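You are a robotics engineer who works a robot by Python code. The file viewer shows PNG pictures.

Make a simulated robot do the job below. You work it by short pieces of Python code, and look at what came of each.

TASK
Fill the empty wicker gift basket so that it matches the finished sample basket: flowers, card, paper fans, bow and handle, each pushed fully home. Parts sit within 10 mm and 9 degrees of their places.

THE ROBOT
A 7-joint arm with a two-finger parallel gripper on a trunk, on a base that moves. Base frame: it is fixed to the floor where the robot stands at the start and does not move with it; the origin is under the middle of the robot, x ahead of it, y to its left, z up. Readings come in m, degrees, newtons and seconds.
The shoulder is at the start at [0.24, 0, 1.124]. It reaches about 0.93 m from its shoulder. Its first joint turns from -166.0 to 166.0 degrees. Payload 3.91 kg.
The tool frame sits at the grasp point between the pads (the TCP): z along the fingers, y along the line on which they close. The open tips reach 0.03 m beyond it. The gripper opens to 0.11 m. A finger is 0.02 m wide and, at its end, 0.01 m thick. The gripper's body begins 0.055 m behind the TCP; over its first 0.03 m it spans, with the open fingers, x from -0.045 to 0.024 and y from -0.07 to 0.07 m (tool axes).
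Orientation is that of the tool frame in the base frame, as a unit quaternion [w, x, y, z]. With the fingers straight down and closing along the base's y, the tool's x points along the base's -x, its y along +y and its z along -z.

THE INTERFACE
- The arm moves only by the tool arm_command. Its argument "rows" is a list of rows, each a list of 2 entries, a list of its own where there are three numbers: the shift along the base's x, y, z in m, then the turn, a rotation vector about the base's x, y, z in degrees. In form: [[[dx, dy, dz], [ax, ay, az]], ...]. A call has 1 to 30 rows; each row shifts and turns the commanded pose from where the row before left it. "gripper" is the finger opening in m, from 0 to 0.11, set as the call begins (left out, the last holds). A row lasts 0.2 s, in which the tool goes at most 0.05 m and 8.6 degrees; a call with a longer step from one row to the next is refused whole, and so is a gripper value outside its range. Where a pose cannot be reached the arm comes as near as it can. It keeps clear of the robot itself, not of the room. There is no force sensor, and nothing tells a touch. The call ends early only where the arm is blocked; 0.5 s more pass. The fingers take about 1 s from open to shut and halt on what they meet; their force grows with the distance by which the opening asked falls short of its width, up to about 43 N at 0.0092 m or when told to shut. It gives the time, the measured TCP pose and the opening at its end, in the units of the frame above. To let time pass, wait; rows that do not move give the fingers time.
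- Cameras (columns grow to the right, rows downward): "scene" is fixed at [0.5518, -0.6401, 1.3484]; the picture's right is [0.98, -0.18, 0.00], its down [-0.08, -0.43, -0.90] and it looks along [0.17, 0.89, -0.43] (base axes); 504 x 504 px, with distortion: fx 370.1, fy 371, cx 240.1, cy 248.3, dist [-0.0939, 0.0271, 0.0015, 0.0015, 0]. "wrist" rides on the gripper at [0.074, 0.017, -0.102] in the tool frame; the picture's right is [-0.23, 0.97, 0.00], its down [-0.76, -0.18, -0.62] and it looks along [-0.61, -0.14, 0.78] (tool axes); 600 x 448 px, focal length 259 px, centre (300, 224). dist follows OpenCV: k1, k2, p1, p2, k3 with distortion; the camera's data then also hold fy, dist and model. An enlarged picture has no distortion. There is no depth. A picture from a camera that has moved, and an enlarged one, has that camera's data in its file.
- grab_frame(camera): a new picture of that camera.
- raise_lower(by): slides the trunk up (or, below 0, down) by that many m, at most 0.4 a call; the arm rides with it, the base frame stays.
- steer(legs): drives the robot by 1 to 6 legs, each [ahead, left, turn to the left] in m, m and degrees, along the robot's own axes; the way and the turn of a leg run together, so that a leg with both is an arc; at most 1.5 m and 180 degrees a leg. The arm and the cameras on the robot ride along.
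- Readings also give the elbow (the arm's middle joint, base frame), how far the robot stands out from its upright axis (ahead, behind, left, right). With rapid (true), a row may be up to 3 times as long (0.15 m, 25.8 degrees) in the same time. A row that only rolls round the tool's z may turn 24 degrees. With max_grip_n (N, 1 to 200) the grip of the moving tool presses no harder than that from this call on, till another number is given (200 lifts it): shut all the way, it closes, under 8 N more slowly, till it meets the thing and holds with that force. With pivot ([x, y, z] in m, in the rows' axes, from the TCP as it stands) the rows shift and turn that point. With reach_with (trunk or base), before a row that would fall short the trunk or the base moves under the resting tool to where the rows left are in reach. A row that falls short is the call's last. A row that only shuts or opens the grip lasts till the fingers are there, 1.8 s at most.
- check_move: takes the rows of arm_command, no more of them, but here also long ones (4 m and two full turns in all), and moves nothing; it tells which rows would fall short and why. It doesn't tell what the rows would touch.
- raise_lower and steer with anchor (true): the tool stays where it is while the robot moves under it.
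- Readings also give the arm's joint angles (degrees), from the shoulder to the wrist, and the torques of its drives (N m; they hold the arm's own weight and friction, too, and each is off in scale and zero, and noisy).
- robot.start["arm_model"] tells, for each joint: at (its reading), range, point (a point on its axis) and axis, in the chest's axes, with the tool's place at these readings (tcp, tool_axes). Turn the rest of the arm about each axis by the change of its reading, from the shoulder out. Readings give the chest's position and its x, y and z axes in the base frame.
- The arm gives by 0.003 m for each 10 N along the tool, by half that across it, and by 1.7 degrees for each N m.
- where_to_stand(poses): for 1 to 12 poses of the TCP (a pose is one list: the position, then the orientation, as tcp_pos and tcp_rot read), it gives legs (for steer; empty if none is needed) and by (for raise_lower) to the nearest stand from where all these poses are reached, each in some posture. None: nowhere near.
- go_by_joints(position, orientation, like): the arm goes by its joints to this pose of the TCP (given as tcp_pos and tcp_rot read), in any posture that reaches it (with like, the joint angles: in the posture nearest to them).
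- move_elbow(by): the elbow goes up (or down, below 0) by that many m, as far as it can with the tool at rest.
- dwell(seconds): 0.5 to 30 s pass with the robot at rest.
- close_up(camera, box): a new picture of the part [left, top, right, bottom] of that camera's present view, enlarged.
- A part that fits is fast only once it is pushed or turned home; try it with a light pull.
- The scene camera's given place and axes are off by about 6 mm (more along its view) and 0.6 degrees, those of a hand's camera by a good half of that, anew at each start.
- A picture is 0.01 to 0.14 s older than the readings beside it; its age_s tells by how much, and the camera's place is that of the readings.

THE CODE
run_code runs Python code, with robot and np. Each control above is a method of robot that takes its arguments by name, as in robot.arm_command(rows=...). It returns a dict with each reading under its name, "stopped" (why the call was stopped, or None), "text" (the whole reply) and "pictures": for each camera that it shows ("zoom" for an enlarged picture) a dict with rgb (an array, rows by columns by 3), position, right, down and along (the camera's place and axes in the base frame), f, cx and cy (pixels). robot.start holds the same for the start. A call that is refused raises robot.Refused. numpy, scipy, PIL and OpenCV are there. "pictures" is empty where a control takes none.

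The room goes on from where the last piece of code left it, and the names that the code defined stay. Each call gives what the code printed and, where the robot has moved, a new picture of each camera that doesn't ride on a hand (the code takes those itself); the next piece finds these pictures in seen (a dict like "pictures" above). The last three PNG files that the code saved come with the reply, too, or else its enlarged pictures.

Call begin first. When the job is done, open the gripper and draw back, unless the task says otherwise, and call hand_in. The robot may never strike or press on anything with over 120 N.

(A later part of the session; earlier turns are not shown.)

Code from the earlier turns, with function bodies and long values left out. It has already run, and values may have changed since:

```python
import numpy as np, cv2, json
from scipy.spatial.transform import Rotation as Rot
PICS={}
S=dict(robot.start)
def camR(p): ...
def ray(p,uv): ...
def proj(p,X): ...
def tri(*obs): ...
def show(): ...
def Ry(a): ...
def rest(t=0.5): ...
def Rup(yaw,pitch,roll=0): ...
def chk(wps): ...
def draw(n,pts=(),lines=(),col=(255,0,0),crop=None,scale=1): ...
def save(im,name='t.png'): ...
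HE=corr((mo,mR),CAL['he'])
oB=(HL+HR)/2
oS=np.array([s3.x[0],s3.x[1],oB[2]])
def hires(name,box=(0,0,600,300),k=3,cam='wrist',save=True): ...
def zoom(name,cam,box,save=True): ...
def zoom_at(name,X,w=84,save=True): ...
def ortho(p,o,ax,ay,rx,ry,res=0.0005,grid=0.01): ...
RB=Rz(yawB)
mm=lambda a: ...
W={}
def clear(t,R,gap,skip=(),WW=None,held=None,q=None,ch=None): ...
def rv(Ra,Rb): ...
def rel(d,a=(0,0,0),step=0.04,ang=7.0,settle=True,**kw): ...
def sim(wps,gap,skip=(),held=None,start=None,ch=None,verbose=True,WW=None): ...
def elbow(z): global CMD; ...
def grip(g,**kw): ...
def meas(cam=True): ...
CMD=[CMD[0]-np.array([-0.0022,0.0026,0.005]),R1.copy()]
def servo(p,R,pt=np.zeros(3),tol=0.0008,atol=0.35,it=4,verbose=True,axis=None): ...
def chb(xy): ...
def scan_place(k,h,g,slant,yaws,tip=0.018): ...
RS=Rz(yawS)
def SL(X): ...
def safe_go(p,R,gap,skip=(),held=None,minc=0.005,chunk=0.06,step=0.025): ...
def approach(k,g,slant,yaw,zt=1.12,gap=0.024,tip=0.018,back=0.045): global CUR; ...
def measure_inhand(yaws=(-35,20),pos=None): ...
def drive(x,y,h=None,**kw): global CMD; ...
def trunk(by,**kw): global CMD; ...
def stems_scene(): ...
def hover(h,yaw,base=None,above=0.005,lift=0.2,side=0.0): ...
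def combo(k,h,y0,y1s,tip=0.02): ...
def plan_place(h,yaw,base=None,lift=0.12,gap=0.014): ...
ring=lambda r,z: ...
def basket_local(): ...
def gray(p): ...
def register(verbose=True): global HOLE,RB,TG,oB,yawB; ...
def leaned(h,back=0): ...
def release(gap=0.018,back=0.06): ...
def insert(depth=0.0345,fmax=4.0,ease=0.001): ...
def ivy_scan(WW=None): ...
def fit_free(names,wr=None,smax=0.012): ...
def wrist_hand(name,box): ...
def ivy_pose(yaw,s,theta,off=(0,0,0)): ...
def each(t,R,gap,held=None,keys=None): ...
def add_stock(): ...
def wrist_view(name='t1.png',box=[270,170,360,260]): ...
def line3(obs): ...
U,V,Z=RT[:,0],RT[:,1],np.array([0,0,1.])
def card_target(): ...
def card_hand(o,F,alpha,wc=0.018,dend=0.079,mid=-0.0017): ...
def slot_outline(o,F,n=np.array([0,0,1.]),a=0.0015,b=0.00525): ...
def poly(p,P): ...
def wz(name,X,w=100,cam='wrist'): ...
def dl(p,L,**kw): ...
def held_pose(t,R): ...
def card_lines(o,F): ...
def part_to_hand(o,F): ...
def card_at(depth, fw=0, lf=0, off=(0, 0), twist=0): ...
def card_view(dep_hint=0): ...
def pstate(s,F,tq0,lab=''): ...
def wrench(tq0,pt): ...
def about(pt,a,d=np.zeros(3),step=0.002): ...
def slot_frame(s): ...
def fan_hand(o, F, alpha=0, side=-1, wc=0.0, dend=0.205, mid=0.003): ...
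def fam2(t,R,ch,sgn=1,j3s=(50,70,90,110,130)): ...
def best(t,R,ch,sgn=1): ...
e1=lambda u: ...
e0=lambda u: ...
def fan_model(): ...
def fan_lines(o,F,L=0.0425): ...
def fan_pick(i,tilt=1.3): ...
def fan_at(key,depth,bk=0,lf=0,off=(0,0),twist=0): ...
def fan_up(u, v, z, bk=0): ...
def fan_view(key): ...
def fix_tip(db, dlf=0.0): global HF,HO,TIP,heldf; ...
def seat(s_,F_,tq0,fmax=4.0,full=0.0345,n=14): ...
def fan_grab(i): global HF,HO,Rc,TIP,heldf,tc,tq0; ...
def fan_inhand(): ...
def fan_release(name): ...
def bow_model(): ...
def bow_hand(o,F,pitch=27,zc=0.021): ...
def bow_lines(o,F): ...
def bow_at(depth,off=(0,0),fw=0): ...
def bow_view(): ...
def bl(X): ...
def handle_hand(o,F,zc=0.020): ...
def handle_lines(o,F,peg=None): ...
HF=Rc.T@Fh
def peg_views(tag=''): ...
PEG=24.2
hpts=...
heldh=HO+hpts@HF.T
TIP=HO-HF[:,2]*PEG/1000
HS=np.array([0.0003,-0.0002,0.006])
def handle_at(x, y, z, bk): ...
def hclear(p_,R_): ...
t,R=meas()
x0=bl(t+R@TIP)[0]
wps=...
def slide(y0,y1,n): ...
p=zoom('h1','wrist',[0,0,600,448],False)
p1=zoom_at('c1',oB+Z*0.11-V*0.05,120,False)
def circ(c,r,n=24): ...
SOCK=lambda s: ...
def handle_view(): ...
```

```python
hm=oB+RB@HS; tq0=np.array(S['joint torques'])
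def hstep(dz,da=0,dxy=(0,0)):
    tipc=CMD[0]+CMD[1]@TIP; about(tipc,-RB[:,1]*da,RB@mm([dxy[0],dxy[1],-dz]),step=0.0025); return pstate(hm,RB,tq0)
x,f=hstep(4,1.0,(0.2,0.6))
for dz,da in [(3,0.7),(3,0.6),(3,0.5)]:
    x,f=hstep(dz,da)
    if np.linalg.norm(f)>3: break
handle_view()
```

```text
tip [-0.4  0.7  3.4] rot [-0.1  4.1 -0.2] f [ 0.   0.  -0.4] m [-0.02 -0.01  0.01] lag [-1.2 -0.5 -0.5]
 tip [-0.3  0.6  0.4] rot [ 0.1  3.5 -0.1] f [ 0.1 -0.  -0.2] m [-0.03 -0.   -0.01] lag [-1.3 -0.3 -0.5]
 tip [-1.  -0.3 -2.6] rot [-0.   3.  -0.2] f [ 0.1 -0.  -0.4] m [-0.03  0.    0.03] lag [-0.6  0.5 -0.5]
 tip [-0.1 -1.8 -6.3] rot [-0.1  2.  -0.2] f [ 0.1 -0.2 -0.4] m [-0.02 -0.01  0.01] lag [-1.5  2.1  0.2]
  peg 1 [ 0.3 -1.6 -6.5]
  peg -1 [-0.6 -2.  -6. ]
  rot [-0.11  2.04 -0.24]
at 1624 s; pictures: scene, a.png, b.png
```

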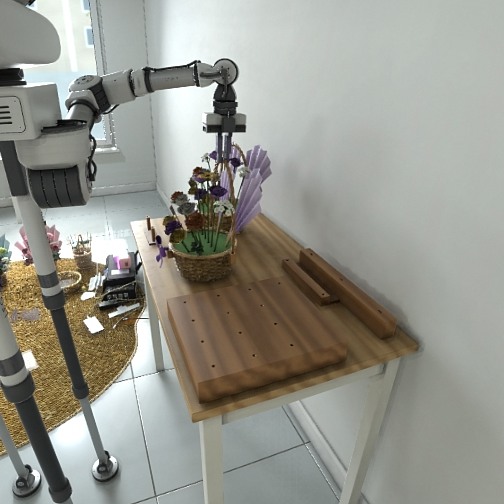

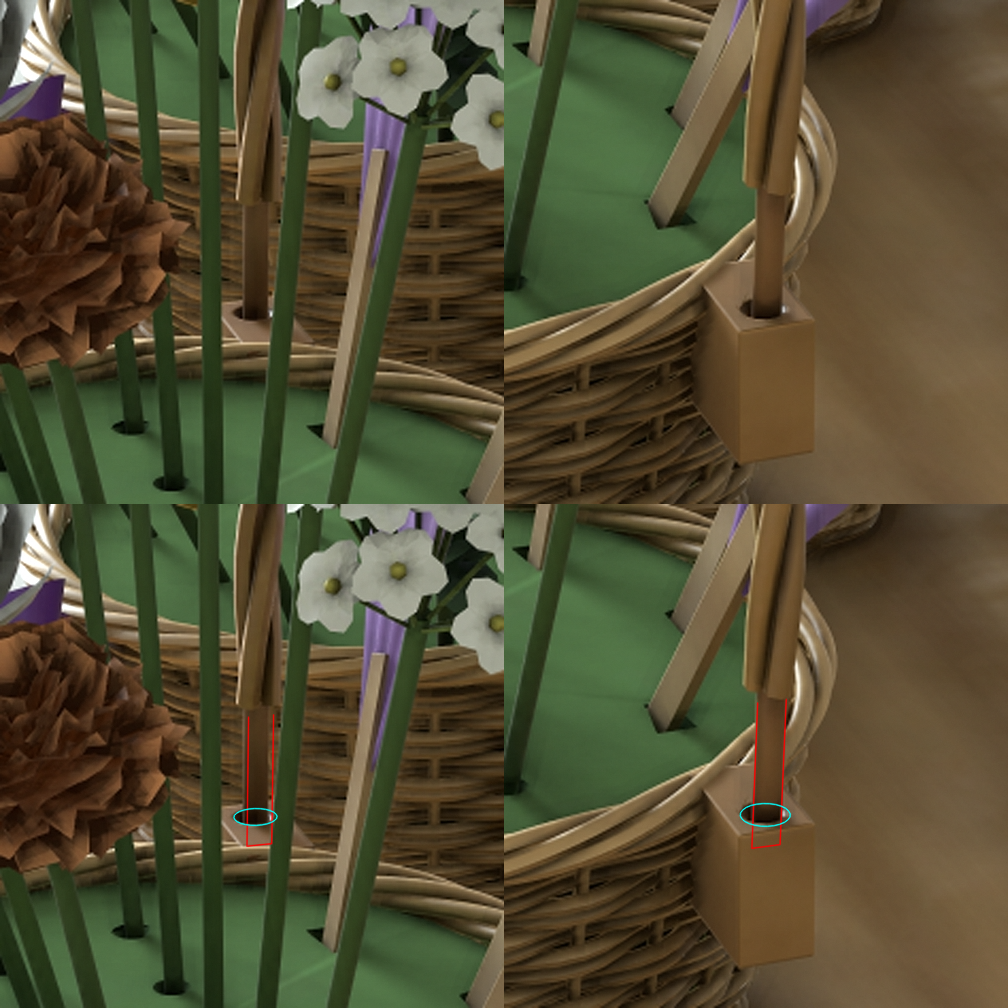

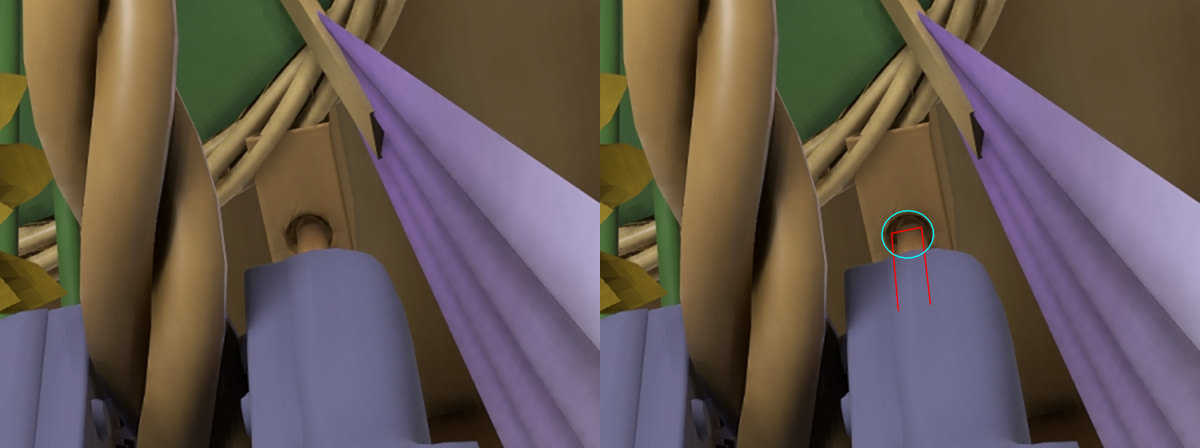

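```python
x,f=hstep(3,0.4,(0,0.8))
for i in range(14):
    x,f=hstep(4 if x[2]>-0.018 else 1.2)
    if f[2]<-6 or np.linalg.norm(f[:2])>3.5 or x[2]<-0.031: break
handle_view()
```

```text
tip [-0.9  0.2 -8.5] rot [-0.3  1.8 -0.2] f [-0.2  0.  -1. ] m [ 0.04 -0.01  0.  ] lag [-0.7  0.8 -0.6]
 tip [ -1.5  -0.  -13.2] rot [-0.1  2.  -0.2] f [ 0.  -0.2 -0.7] m [ 0.03 -0.04 -0.01] lag [-0.2  1.1  0.1]
 tip [ -0.9   2.2 -16.3] rot [ 0.   1.9 -0.1] f [ 0.1  0.3 -0.1] m [-0.01 -0.03  0.01] lag [-0.7 -1.2 -0.8]
 tip [ -0.6   1.8 -20.3] rot [ 0.1  1.9 -0.1] f [0.1 0.  0. ] m [ 0.01 -0.03 -0.02] lag [-1.  -0.8 -0.8]
 tip [ -0.5   2.4 -21.6] rot [ 0.1  1.8 -0.1] f [ 0.2 -0.  -0.7] m [ 0.03 -0.01 -0.01] lag [-1.1 -1.4 -0.7]
 tip [ -0.4   2.  -22.4] rot [ 0.2  1.9 -0.2] f [ 0.4 -0.1 -0.4] m [ 0.03 -0.03  0.02] lag [-1.2 -0.9 -1. ]
 tip [ -0.9   2.  -24.4] rot [ 0.2  1.7 -0.2] f [-0.1  0.  -0.6] m [-0.02 -0.04  0.01] lag [-0.8 -0.9 -0.3]
 tip [  0.2   1.5 -25.2] rot [ 0.1  1.7 -0.3] f [-0.  -0.1 -0.1] m [-0.01 -0.03  0.01] lag [-1.8 -0.4 -0.7]
 tip [ -0.8   2.  -27. ] rot [ 0.1  1.8 -0.2] f [ 0.  -0.  -0.2] m [-0.03 -0.03  0.02] lag [-0.9 -1.  -0.1]
 tip [ -0.4   1.5 -27.4] rot [ 0.1  1.7 -0.3] f [-0.1 -0.3 -3. ] m [ 0.02 -0.03  0.01] lag [-1.2 -0.5 -0.9]
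 tip [ -0.6   1.6 -27.2] rot [ 0.1  1.7 -0.3] f [-0.  -0.3 -5.5] m [ 0.03 -0.02 -0.01] lag [-1.  -0.5 -2.3]
 tip [ -0.4   1.6 -27.4] rot [ 0.1  1.7 -0.2] f [-0.1 -0.4 -7.9] m [ 0.03 -0.03  0.  ] lag [-1.3 -0.6 -3.3]
  peg 1 [ -0.    1.8 -27.1]
  peg -1 [ -0.7   1.4 -27.6]
  rot [ 0.13  1.68 -0.18]
at 1637 s; pictures: scene, a.png, b.png
```

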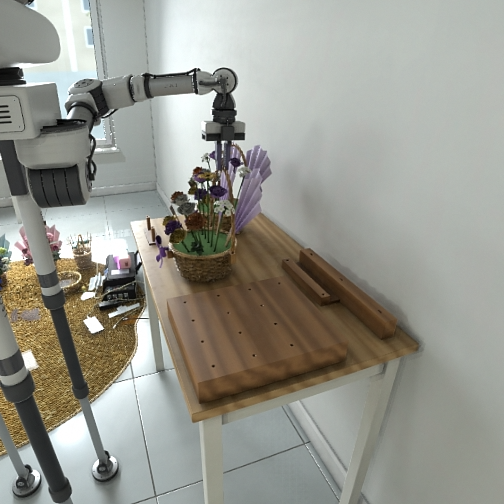

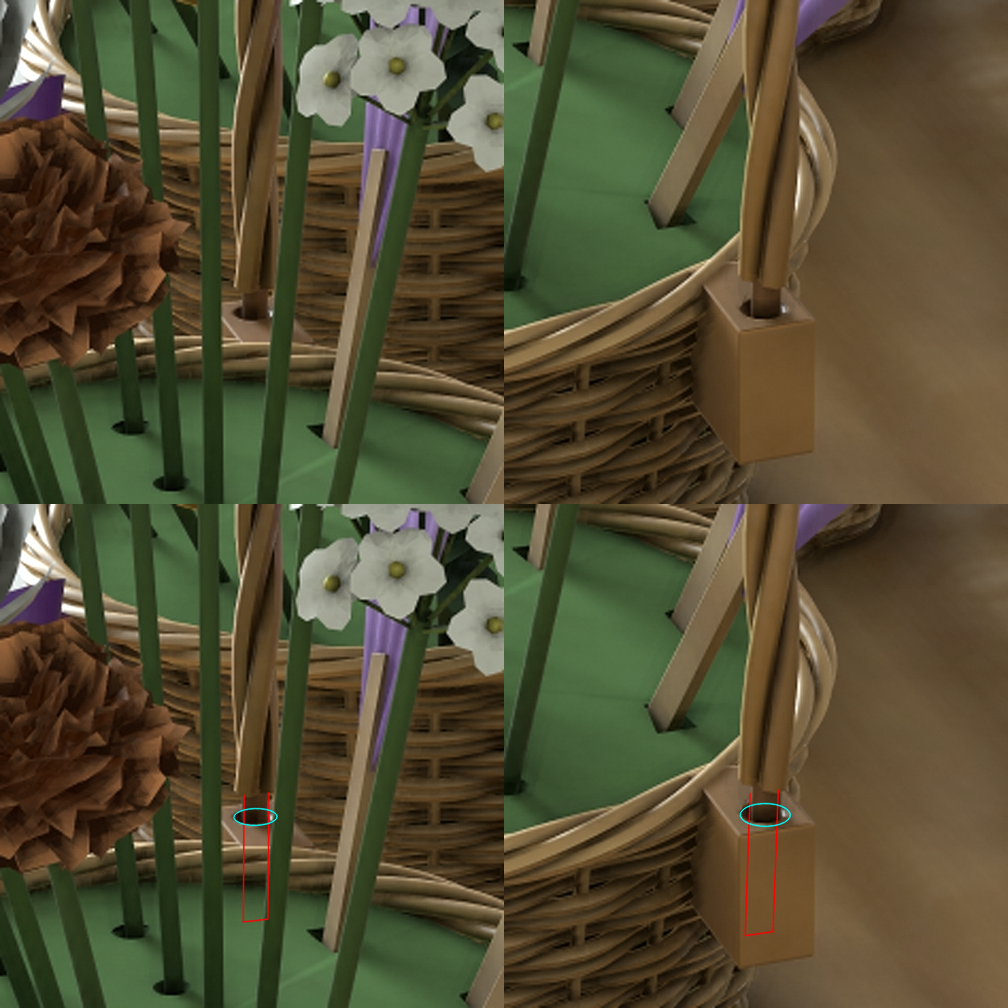

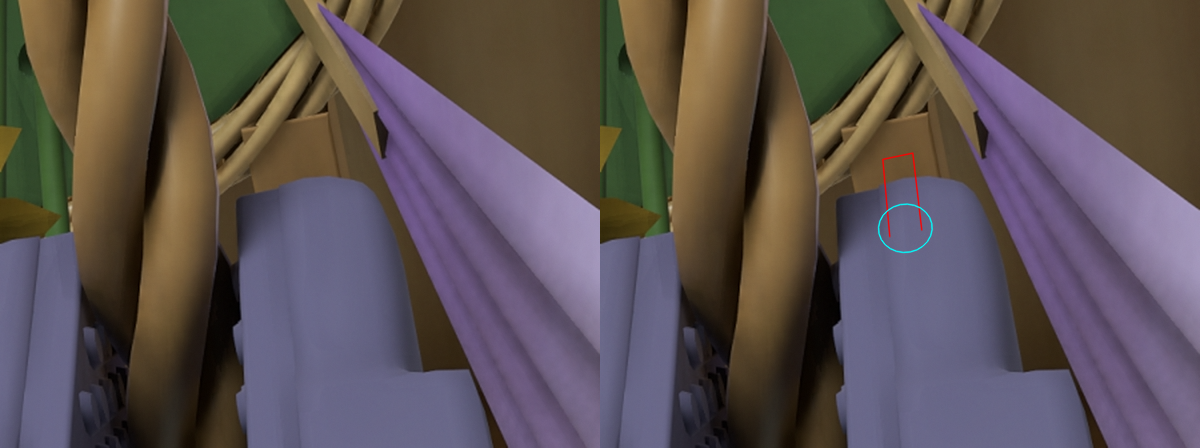

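```python
rel(Z*0.003); pstate(hm,RB,tq0)
t,R=meas(); print(each(t,R,0.024))
grip(0.024,max_grip_n=200); rest(1.0)
rel(Z*0.04+RB[:,0]*0.002,step=0.008); rest(1.0); meas(); show()
oH=hm-Z*0.003; W['handleB']=oH+hpts@(RB@Ry(2)).T
ims=[]
def sock_ortho(p,c):
    _,d=ray(p,proj(p,c)[0]); ax=np.cross(d,Z); ax/=np.linalg.norm(ax); return ortho(p,c,ax,Z,(-0.015,0.015),(-0.015,0.025),0.0001,0.005)
for s in (1,-1): ims.append(sock_ortho(zoom_at('c1',SOCK(s),42,False),SOCK(s)))
for n,s in [('A3',1),('A4',-1),('S0',-1)]: ims.append(sock_ortho(PICS[n],oS+RS@(HS+[0,s*0.1028,0])))
save(np.hstack(ims),'a.png')
p1=zoom_at('c1',oB+Z*0.11,120,False); save(np.hstack([draw(p1,scale=1.5),dl(p1,handle_lines(oH,RB),scale=1.5)]),'b.png')
p=zoom('h1','wrist',[100,0,500,300],False); save(np.hstack([p['rgb'],dl(p,handle_lines(oH,RB))]),'c.png')
```

```text
tip [ -0.9   0.8 -27.7] rot [ 0.1  1.8 -0.3] f [-0.1 -0.1 -0.9] m [-0.01 -0.02 -0.  ] lag [-0.7  0.3  0.1]
{'T2': (9, 50)}
t 1642.8 tcp [0.7026, 0.3827, 1.1596] [-0.011, 0.639, 0.769, -0.012] gap 0.0237 q [-91.5, 111.9, 76.1, 101.5, -115.1, -100.1, 65.9] elbow [0.3565, 0.4351, 1.299] base [0.0974, 0.0987, 1.0] trunk [-0.672, 0.011] stopped None
at 1643 s; pictures: scene, a.png, b.png, c.png
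```

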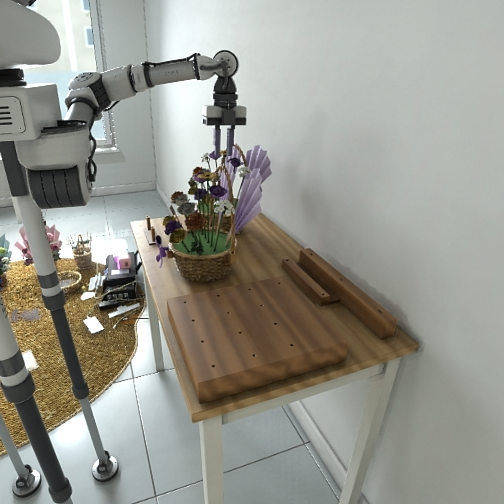

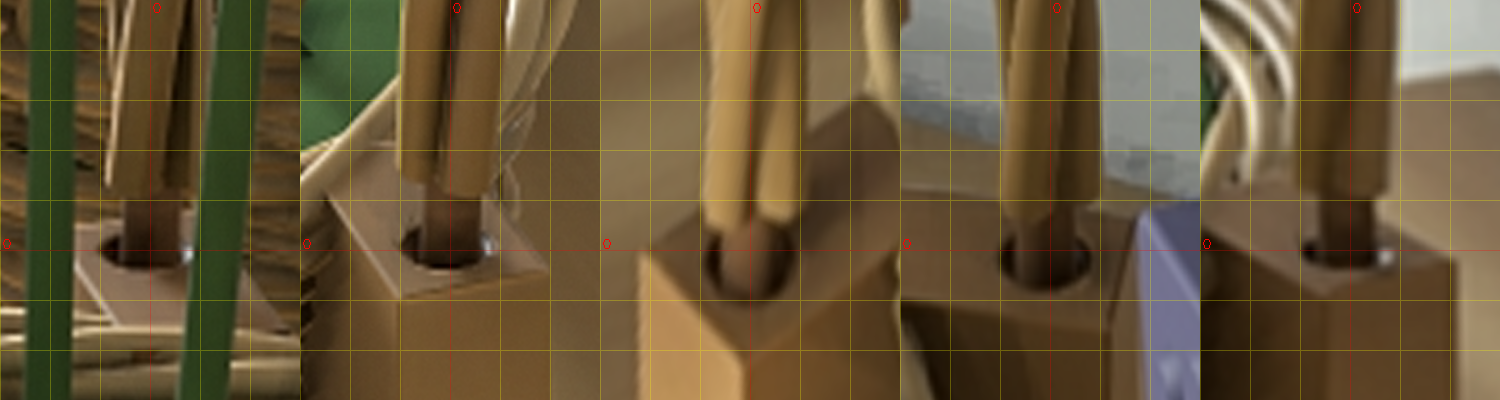

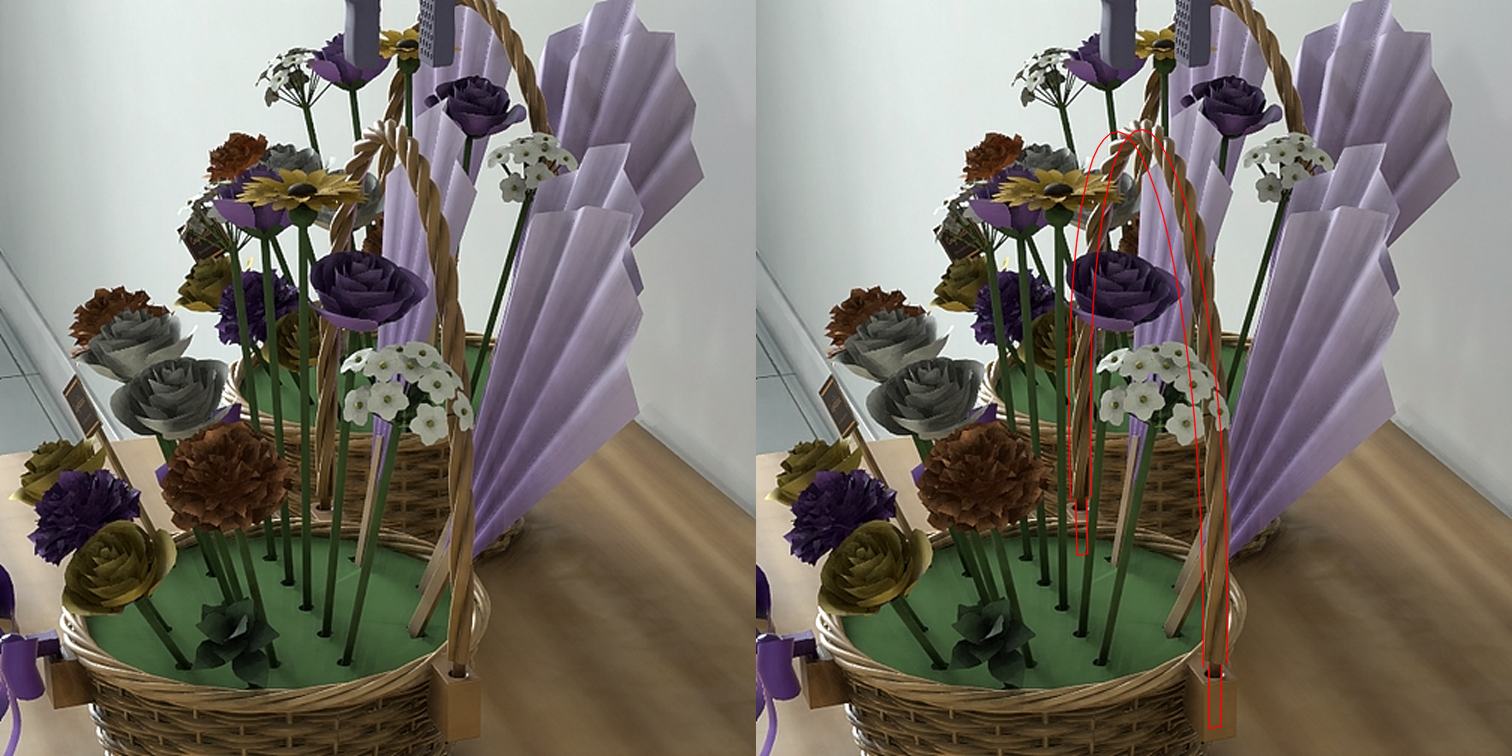

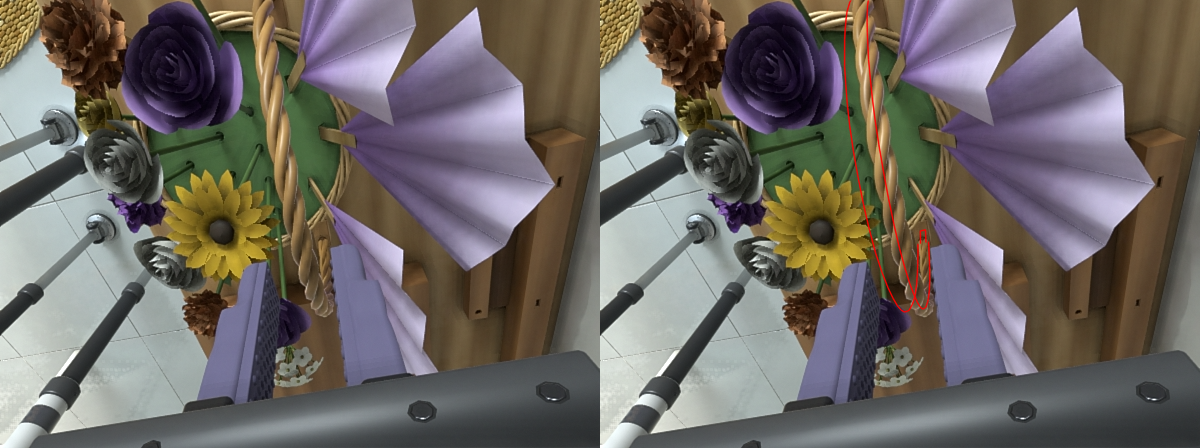

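```python
safe_go(CMD[0]+[0,0,0.025],CMD[1],0.024,minc=0.015,step=0.02)
safe_go([0.70,0.17,1.20],Rup(60,60),0.024,minc=0.03,step=0.04); show()
for f in np.linspace(0,1,6):
    d=np.array([-0.38,0.08,0])*f; ch=chb((0.097+d[0],0.099+d[1])); print(clear(CMD[0]+d,CMD[1],0.11,q=np.array(S['joint angles']),ch=ch))
drive(-0.28,0.18); grip(0.11)
def like_view(n):
    p=PICS[n]; Rc=Rot.from_matrix(camR(p)).as_matrix(); Rr=RB@RS.T; c=oB+Rr@(np.array(p['position'])-oS); Rc=Rr@Rc
    R=Rc@HE[1].T; return c-R@HE[0],R
for n in ['A2','A4','A1']:
    p_,R_=like_view(n); print(n,p_.round(3),R_[:,2].round(2),R_[:,0].round(2),clear(p_,R_,0.11),chk([(p_,R_)])[:80])
```

```text
least clearance 32 handleB
  least clearance 50 None
t 1648.2 tcp [0.7001, 0.1691, 1.2016] [-0.129, 0.837, 0.482, 0.224] gap 0.0237 q [-71.1, 118.1, 62.0, 127.2, -102.6, -108.2, 61.8] elbow [0.4596, 0.3884, 1.3377] base [0.0974, 0.0987, 1.0] trunk [-0.672, 0.011] stopped None
(0.05, None)
(0.05, None)
(0.05, None)
(0.05, None)
(0.05, None)
(0.05, None)
t 1651.9 tcp [0.3289, 0.2502, 1.201] [-0.129, 0.837, 0.482, 0.224] gap 0.0237 q [-71.2, 118.1, 61.9, 127.2, -102.6, -108.2, 61.8] elbow [0.0914, 0.4682, 1.3395] base [-0.2725, 0.1783, 1.0] trunk [-0.671, 0.011] stopped None
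A2 [0.449 0.474 1.059] [ 0.94 -0.29 -0.18] [ 0.17 -0.05  0.98] (0.05, None) every row is in reach
A4 [0.465 0.225 1.018] [ 0.78  0.6  -0.18] [0.14 0.11 0.98] (0.05, None) every row is in reach
A1 [0.422 0.398 1.161] [ 0.97 -0.04 -0.26] [ 0.26 -0.01  0.97] (0.05, None) every row is in reach
at 1654 s; pictures: scene
```

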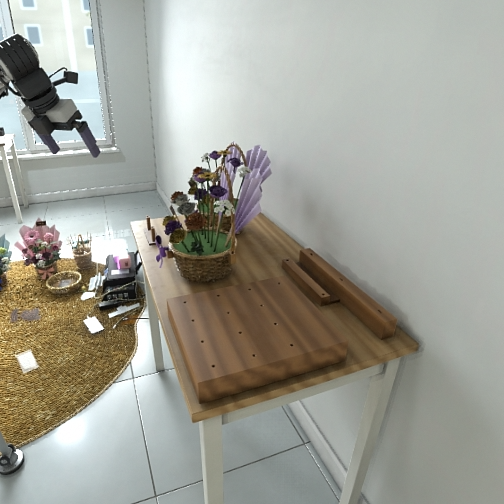

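```python
def compare(n,name,box=(100,0,500,300)):
    p_,R_=like_view(n); safe_go(p_,R_,0.11,minc=0.03,step=0.04); servo(p_,R_,it=2); rest(0.8); meas(); show()
    p=hires(name,box,3,save=False); ref=PICS[n]['rgb']
    if ref.shape[1]>1200: ref=ref[:,300:1500]
    save(cv2.resize(np.hstack([ref,p['rgb']]),None,fx=0.8,fy=0.8,interpolation=cv2.INTER_AREA),name+'.png'); return p
print([(n,PICS[n]['cx'],PICS[n]['cy'],PICS[n]['f']) for n in ['A1','A2','A4']])
p=compare('A1','fin1'); p=compare('A2','fin2')
```

```text
[('A1', 899.5, 671.5, 776.6999999999999), ('A2', 599.5, 671.5, 776.6999999999999), ('A4', 599.5, 671.5, 776.6999999999999)]
  least clearance 50 None
  servo 1 [-0.   0.4  0. ] [ 0.12 -0.07  0.02]
t 1660.5 tcp [0.4232, 0.3982, 1.1614] [0.012, 0.794, -0.015, 0.608] gap 0.11 q [-105.5, 84.3, 78.0, 134.3, -51.2, -37.4, 136.3] elbow [-0.1019, 0.5395, 1.1348] base [-0.2725, 0.1783, 1.0] trunk [-0.677, 0.005] stopped None
  least clearance 50 None
  servo 2 [ 0.3  0.5 -0.6] [-0.23  0.02 -0.04]
t 1666.2 tcp [0.4498, 0.4742, 1.06] [0.096, 0.758, -0.116, 0.634] gap 0.11 q [-101.2, 103.9, 110.5, 112.2, -56.6, 17.3, 144.1] elbow [-0.0754, 0.5343, 1.2387] base [-0.2725, 0.1783, 1.0] trunk [-0.677, 0.005] stopped None
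at 1666 s; pictures: scene, fin1.png, fin2.png
```

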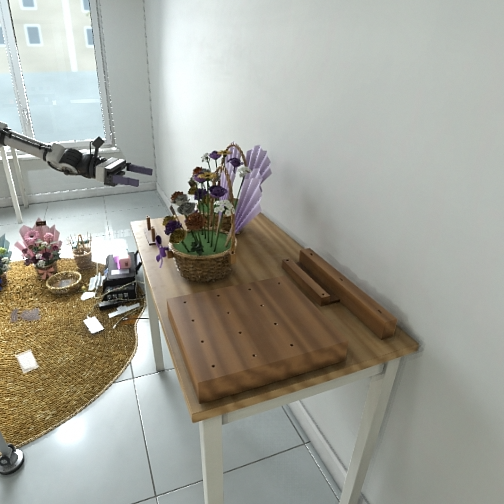

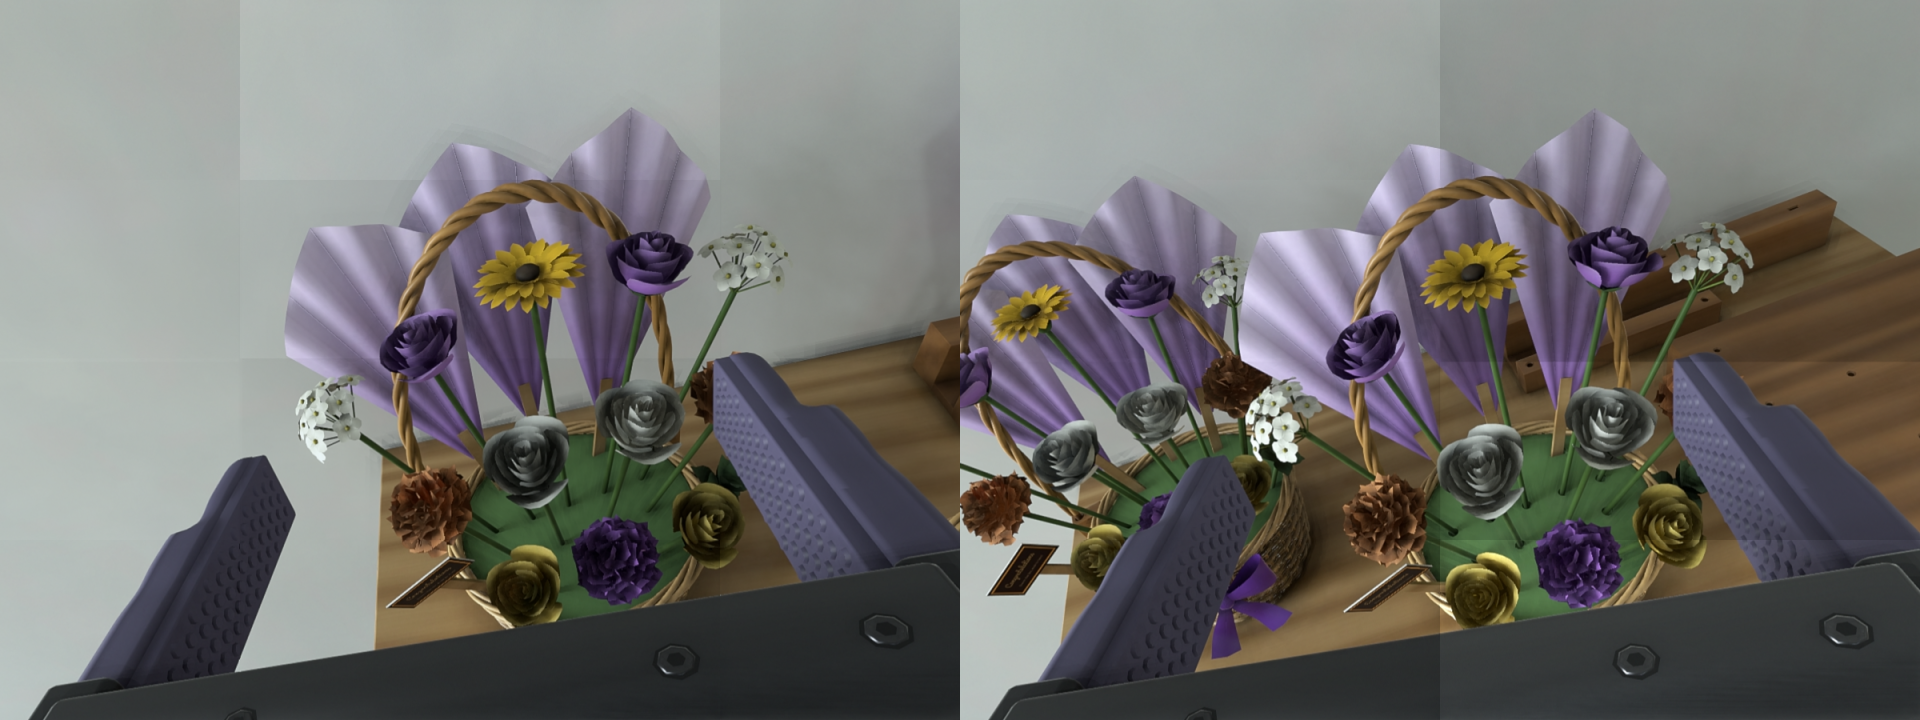

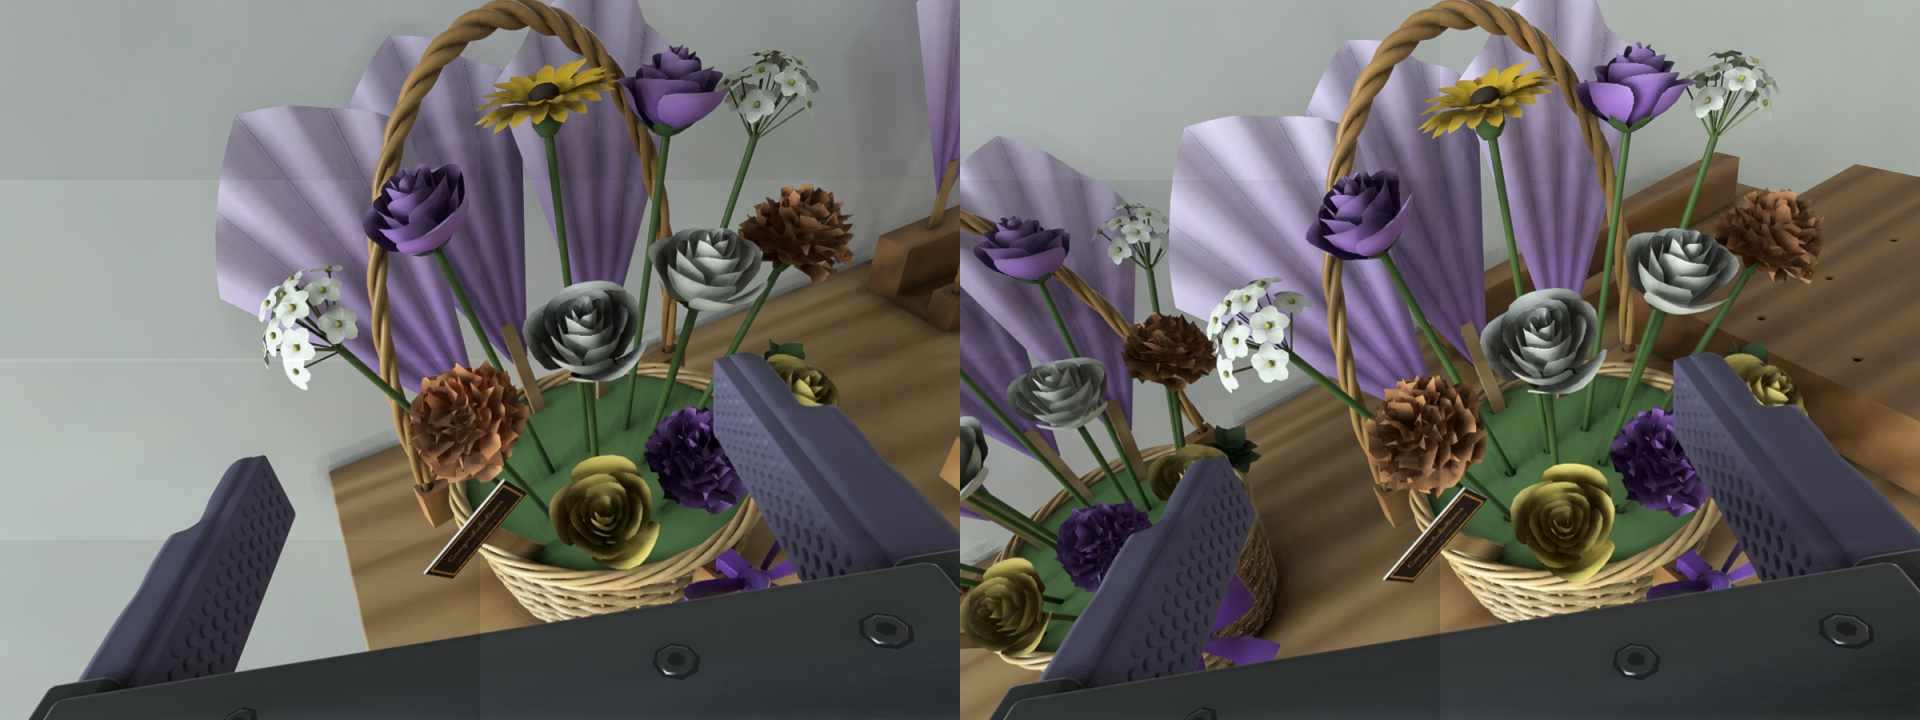

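```python
safe_go([0.40,0.36,1.10],Rup(5,20),0.11,minc=0.03,step=0.04); show()
p=compare('A4','fin3')
```

```text
least clearance 50 None
t 1669.3 tcp [0.4027, 0.3597, 1.0986] [-0.025, 0.818, 0.034, 0.574] gap 0.11 q [-103.2, 76.3, 83.6, 143.7, -34.9, -54.8, 126.0] elbow [-0.0864, 0.5343, 1.0771] base [-0.2725, 0.1783, 1.0] trunk [-0.672, 0.01] stopped None
  least clearance 50 None
  servo 2 [-0.6  0.8  0.3] [-0.27 -0.14  0.01]
t 1675.0 tcp [0.4653, 0.2252, 1.0173] [-0.208, 0.725, 0.248, 0.608] gap 0.11 q [-56.0, 61.4, 96.3, 130.8, 20.5, -111.5, 101.0] elbow [0.1676, 0.4283, 0.9842] base [-0.2725, 0.1783, 1.0] trunk [-0.672, 0.01] stopped None
at 1675 s; pictures: scene, fin3.png
```

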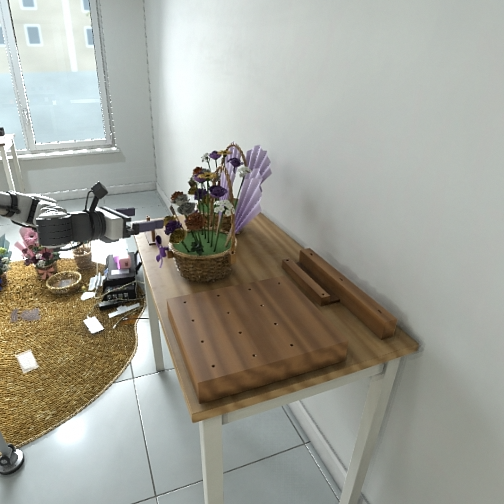

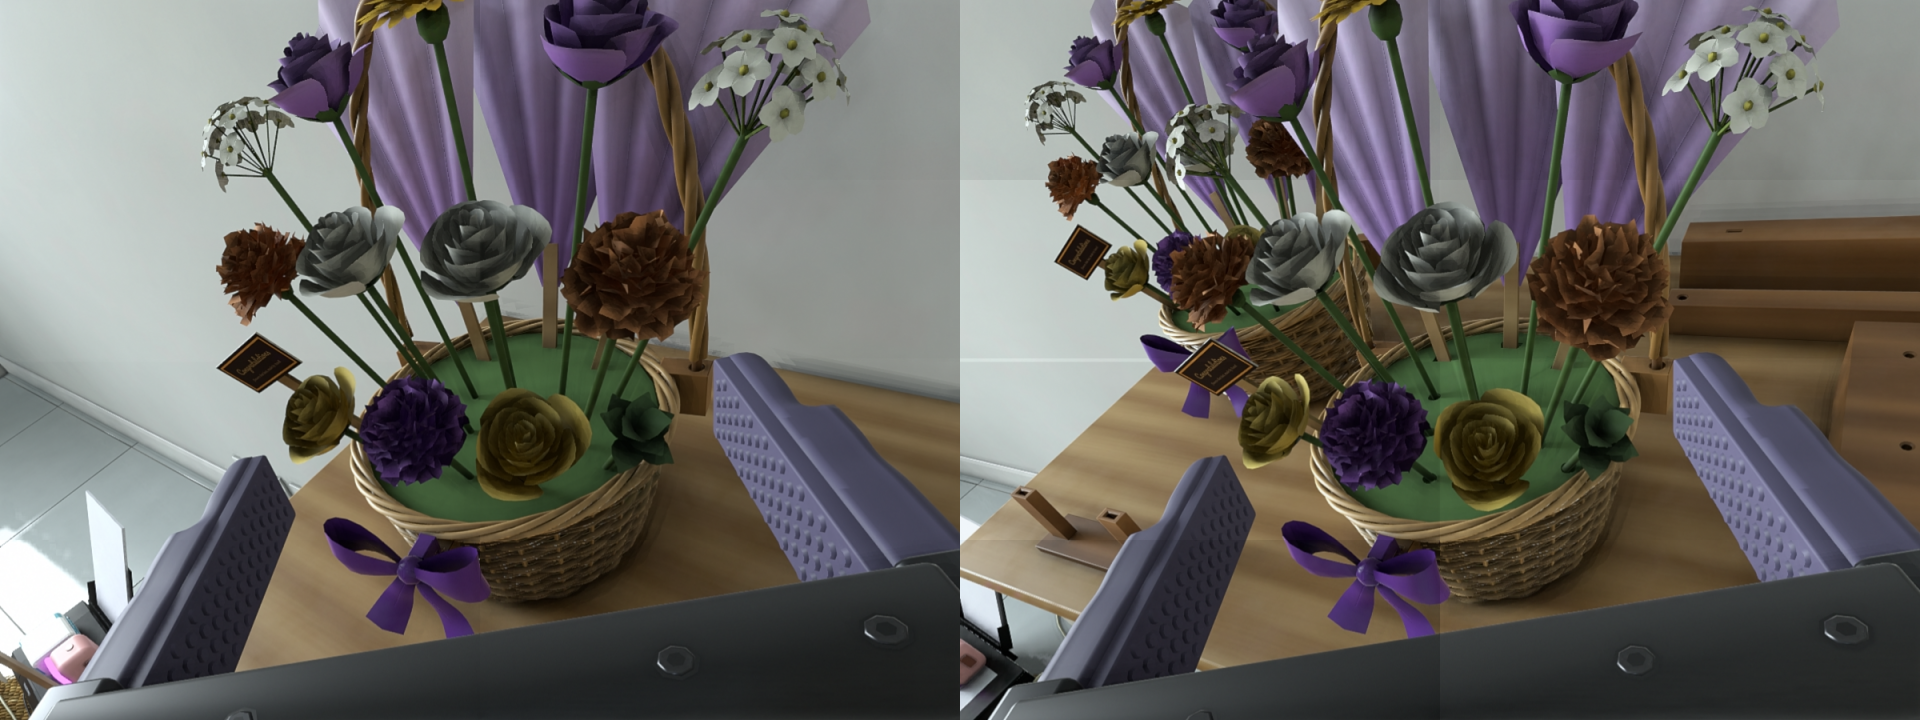

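```python
def px(n,u): return (n,((u[0]+0.5)/0.8-0.5+(300 if n=='A1' else 0),(u[1]+0.5)/0.8-0.5))
pairs={'daisy':([('A1',(527,272)),('A2',(544,92))],[('fin1',(512,272)),('fin2',(525,96))]),
 'T3':([('A2',(666,133)),('A4',(592,86))],[('fin2',(667,129)),('fin3',(605,81))]),
 'T4':([('A2',(756,135)),('A4',(746,134))],[('fin2',(756,134)),('fin3',(760,131))]),
 'T0':([('A2',(336,346)),('A4',(267,172))],[('fin2',(326,351)),('fin3',(264,177))]),
 'fanL top':([('A1',(311,227)),('A2',(238,114))],[('fin1',(300,233)),('fin2',(224,128))]),
 'fanM top':([('A1',(453,143)),('A2',(390,37))],[('fin1',(449,144)),('fin2',(386,41))]),
 'card corner':([('A2',(425,573)),('A4',(217,367))],[('fin2',(423,580)),('fin3',(214,373))])}
for k,(a,b) in pairs.items():
    A=SL(tri(*[px(*o) for o in a])[0]); B=bl(tri(*[px(*o) for o in b])[0]); print(k,np.round(A,1),B,'off %.1f mm'%np.linalg.norm(A-B))
safe_go([0.40,0.28,1.12],Rup(20,25),0.11,minc=0.03,step=0.04); show()
drive(-0.35,0.12)
register(); p=hires('Send',(126,126,378,378),3,'scene')
```

```text
daisy [-40.9  -0.2 204.5] [-37.5   6.1 204.3] off 7.2 mm
T3 [-41.5 -65.4 166. ] [-36.3 -71.3 165.1] off 7.9 mm
T4 [ -42.  -125.4  144.3] [ -36.9 -131.7  142. ] off 8.4 mm
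T0 [-40.7 125.9 144.3] [-37.2 130.5 142. ] off 6.2 mm
fanL top [ 69.5 106.2 218.4] [ 74.2 114.1 214.1] off 10.1 mm
fanM top [121.   -2.1 215.3] [123.3  -0.6 213.5] off 3.3 mm
card corner [-124.3  144.2   72.4] [-125.5  146.6   69.8] off 3.7 mm
would fall short: row 1 (row 1: joint 4 at its end (1 is at the shoulder); short by 0.021 m and 4.0 degrees; the last pose is in reach with the trunk moved by -0.05 m; with reach_with the robot looks for a place from which the rows are in reach)
Traceback (most recent call last):
  File "code210", line 11, in <module>
    safe_go([0.40,0.28,1.12],Rup(20,25),0.11,minc=0.03,step=0.04); show()
    ~~~~~~~^^^^^^^^^^^^^^^^^^^^^^^^^^^^^^^^^^^^^^^^^^^^^^^^^^^^^^
  File "code64", line 6, in safe_go
    if 'every row is in reach' not in t: print(t); raise RuntimeError('unreachable')
                                                   ^^^^^^^^^^^^^^^^^^^^^^^^^^^^^^^^^
RuntimeError: unreachable
at 1675 s; pictures: scene
```

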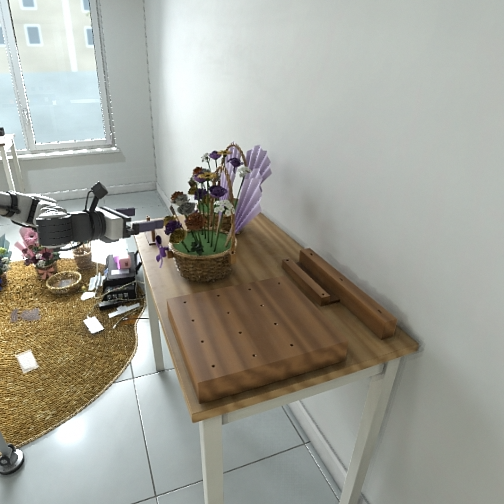

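```python
safe_go([0.45,0.22,1.08],Rup(25,20),0.11,minc=0.03,step=0.04); show()
drive(-0.36,0.10); rest(2.0)
register(); p=hires('Send',(126,126,378,378),4,'scene'); show()
```

```text
least clearance 50 None
t 1677.3 tcp [0.4512, 0.2205, 1.0788] [-0.124, 0.799, 0.176, 0.562] gap 0.11 q [-59.0, 62.4, 81.1, 140.0, -1.7, -107.1, 112.5] elbow [0.1593, 0.4437, 0.9946] base [-0.2725, 0.1783, 1.0] trunk [-0.672, 0.01] stopped None
t 1679.8 tcp [0.362, 0.1437, 1.0785] [-0.125, 0.799, 0.178, 0.561] gap 0.11 q [-59.0, 62.4, 81.1, 140.0, -1.7, -107.1, 112.5] elbow [0.0693, 0.3689, 0.9959] base [-0.3653, 0.1012, 1.2] trunk [-0.672, 0.01] stopped None
basket moved [ 1.86 -0.76] yaw 0.15 18 res 0.21
t 1681.8 tcp [0.362, 0.1437, 1.0785] [-0.125, 0.799, 0.178, 0.561] gap 0.11 q [-59.0, 62.4, 81.1, 140.0, -1.7, -107.1, 112.5] elbow [0.0693, 0.3689, 0.9959] base [-0.3653, 0.1013, 1.2] trunk [-0.672, 0.01] stopped None
at 1682 s; pictures: scene, Send.png
```

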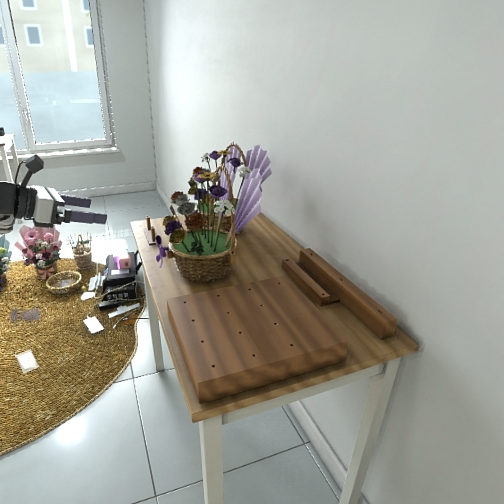

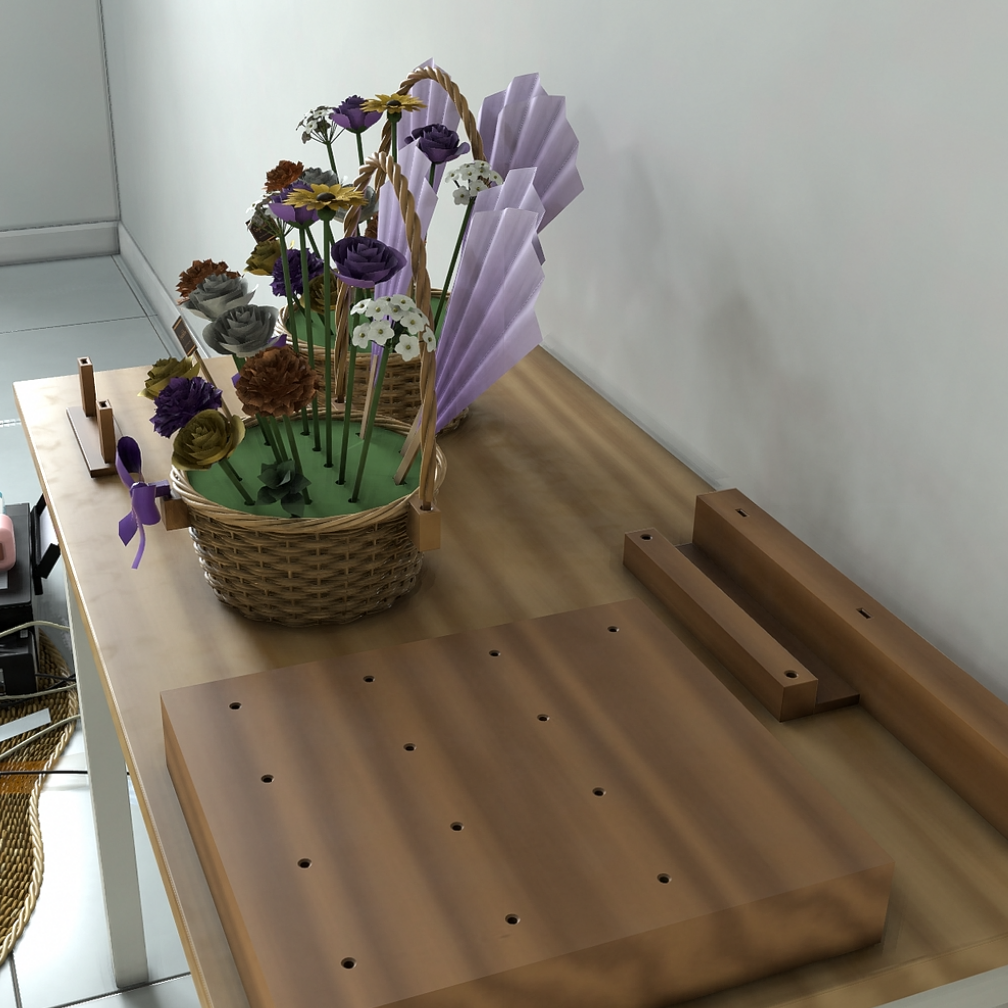

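Request:
hand_in()

```text
Handed in.
```

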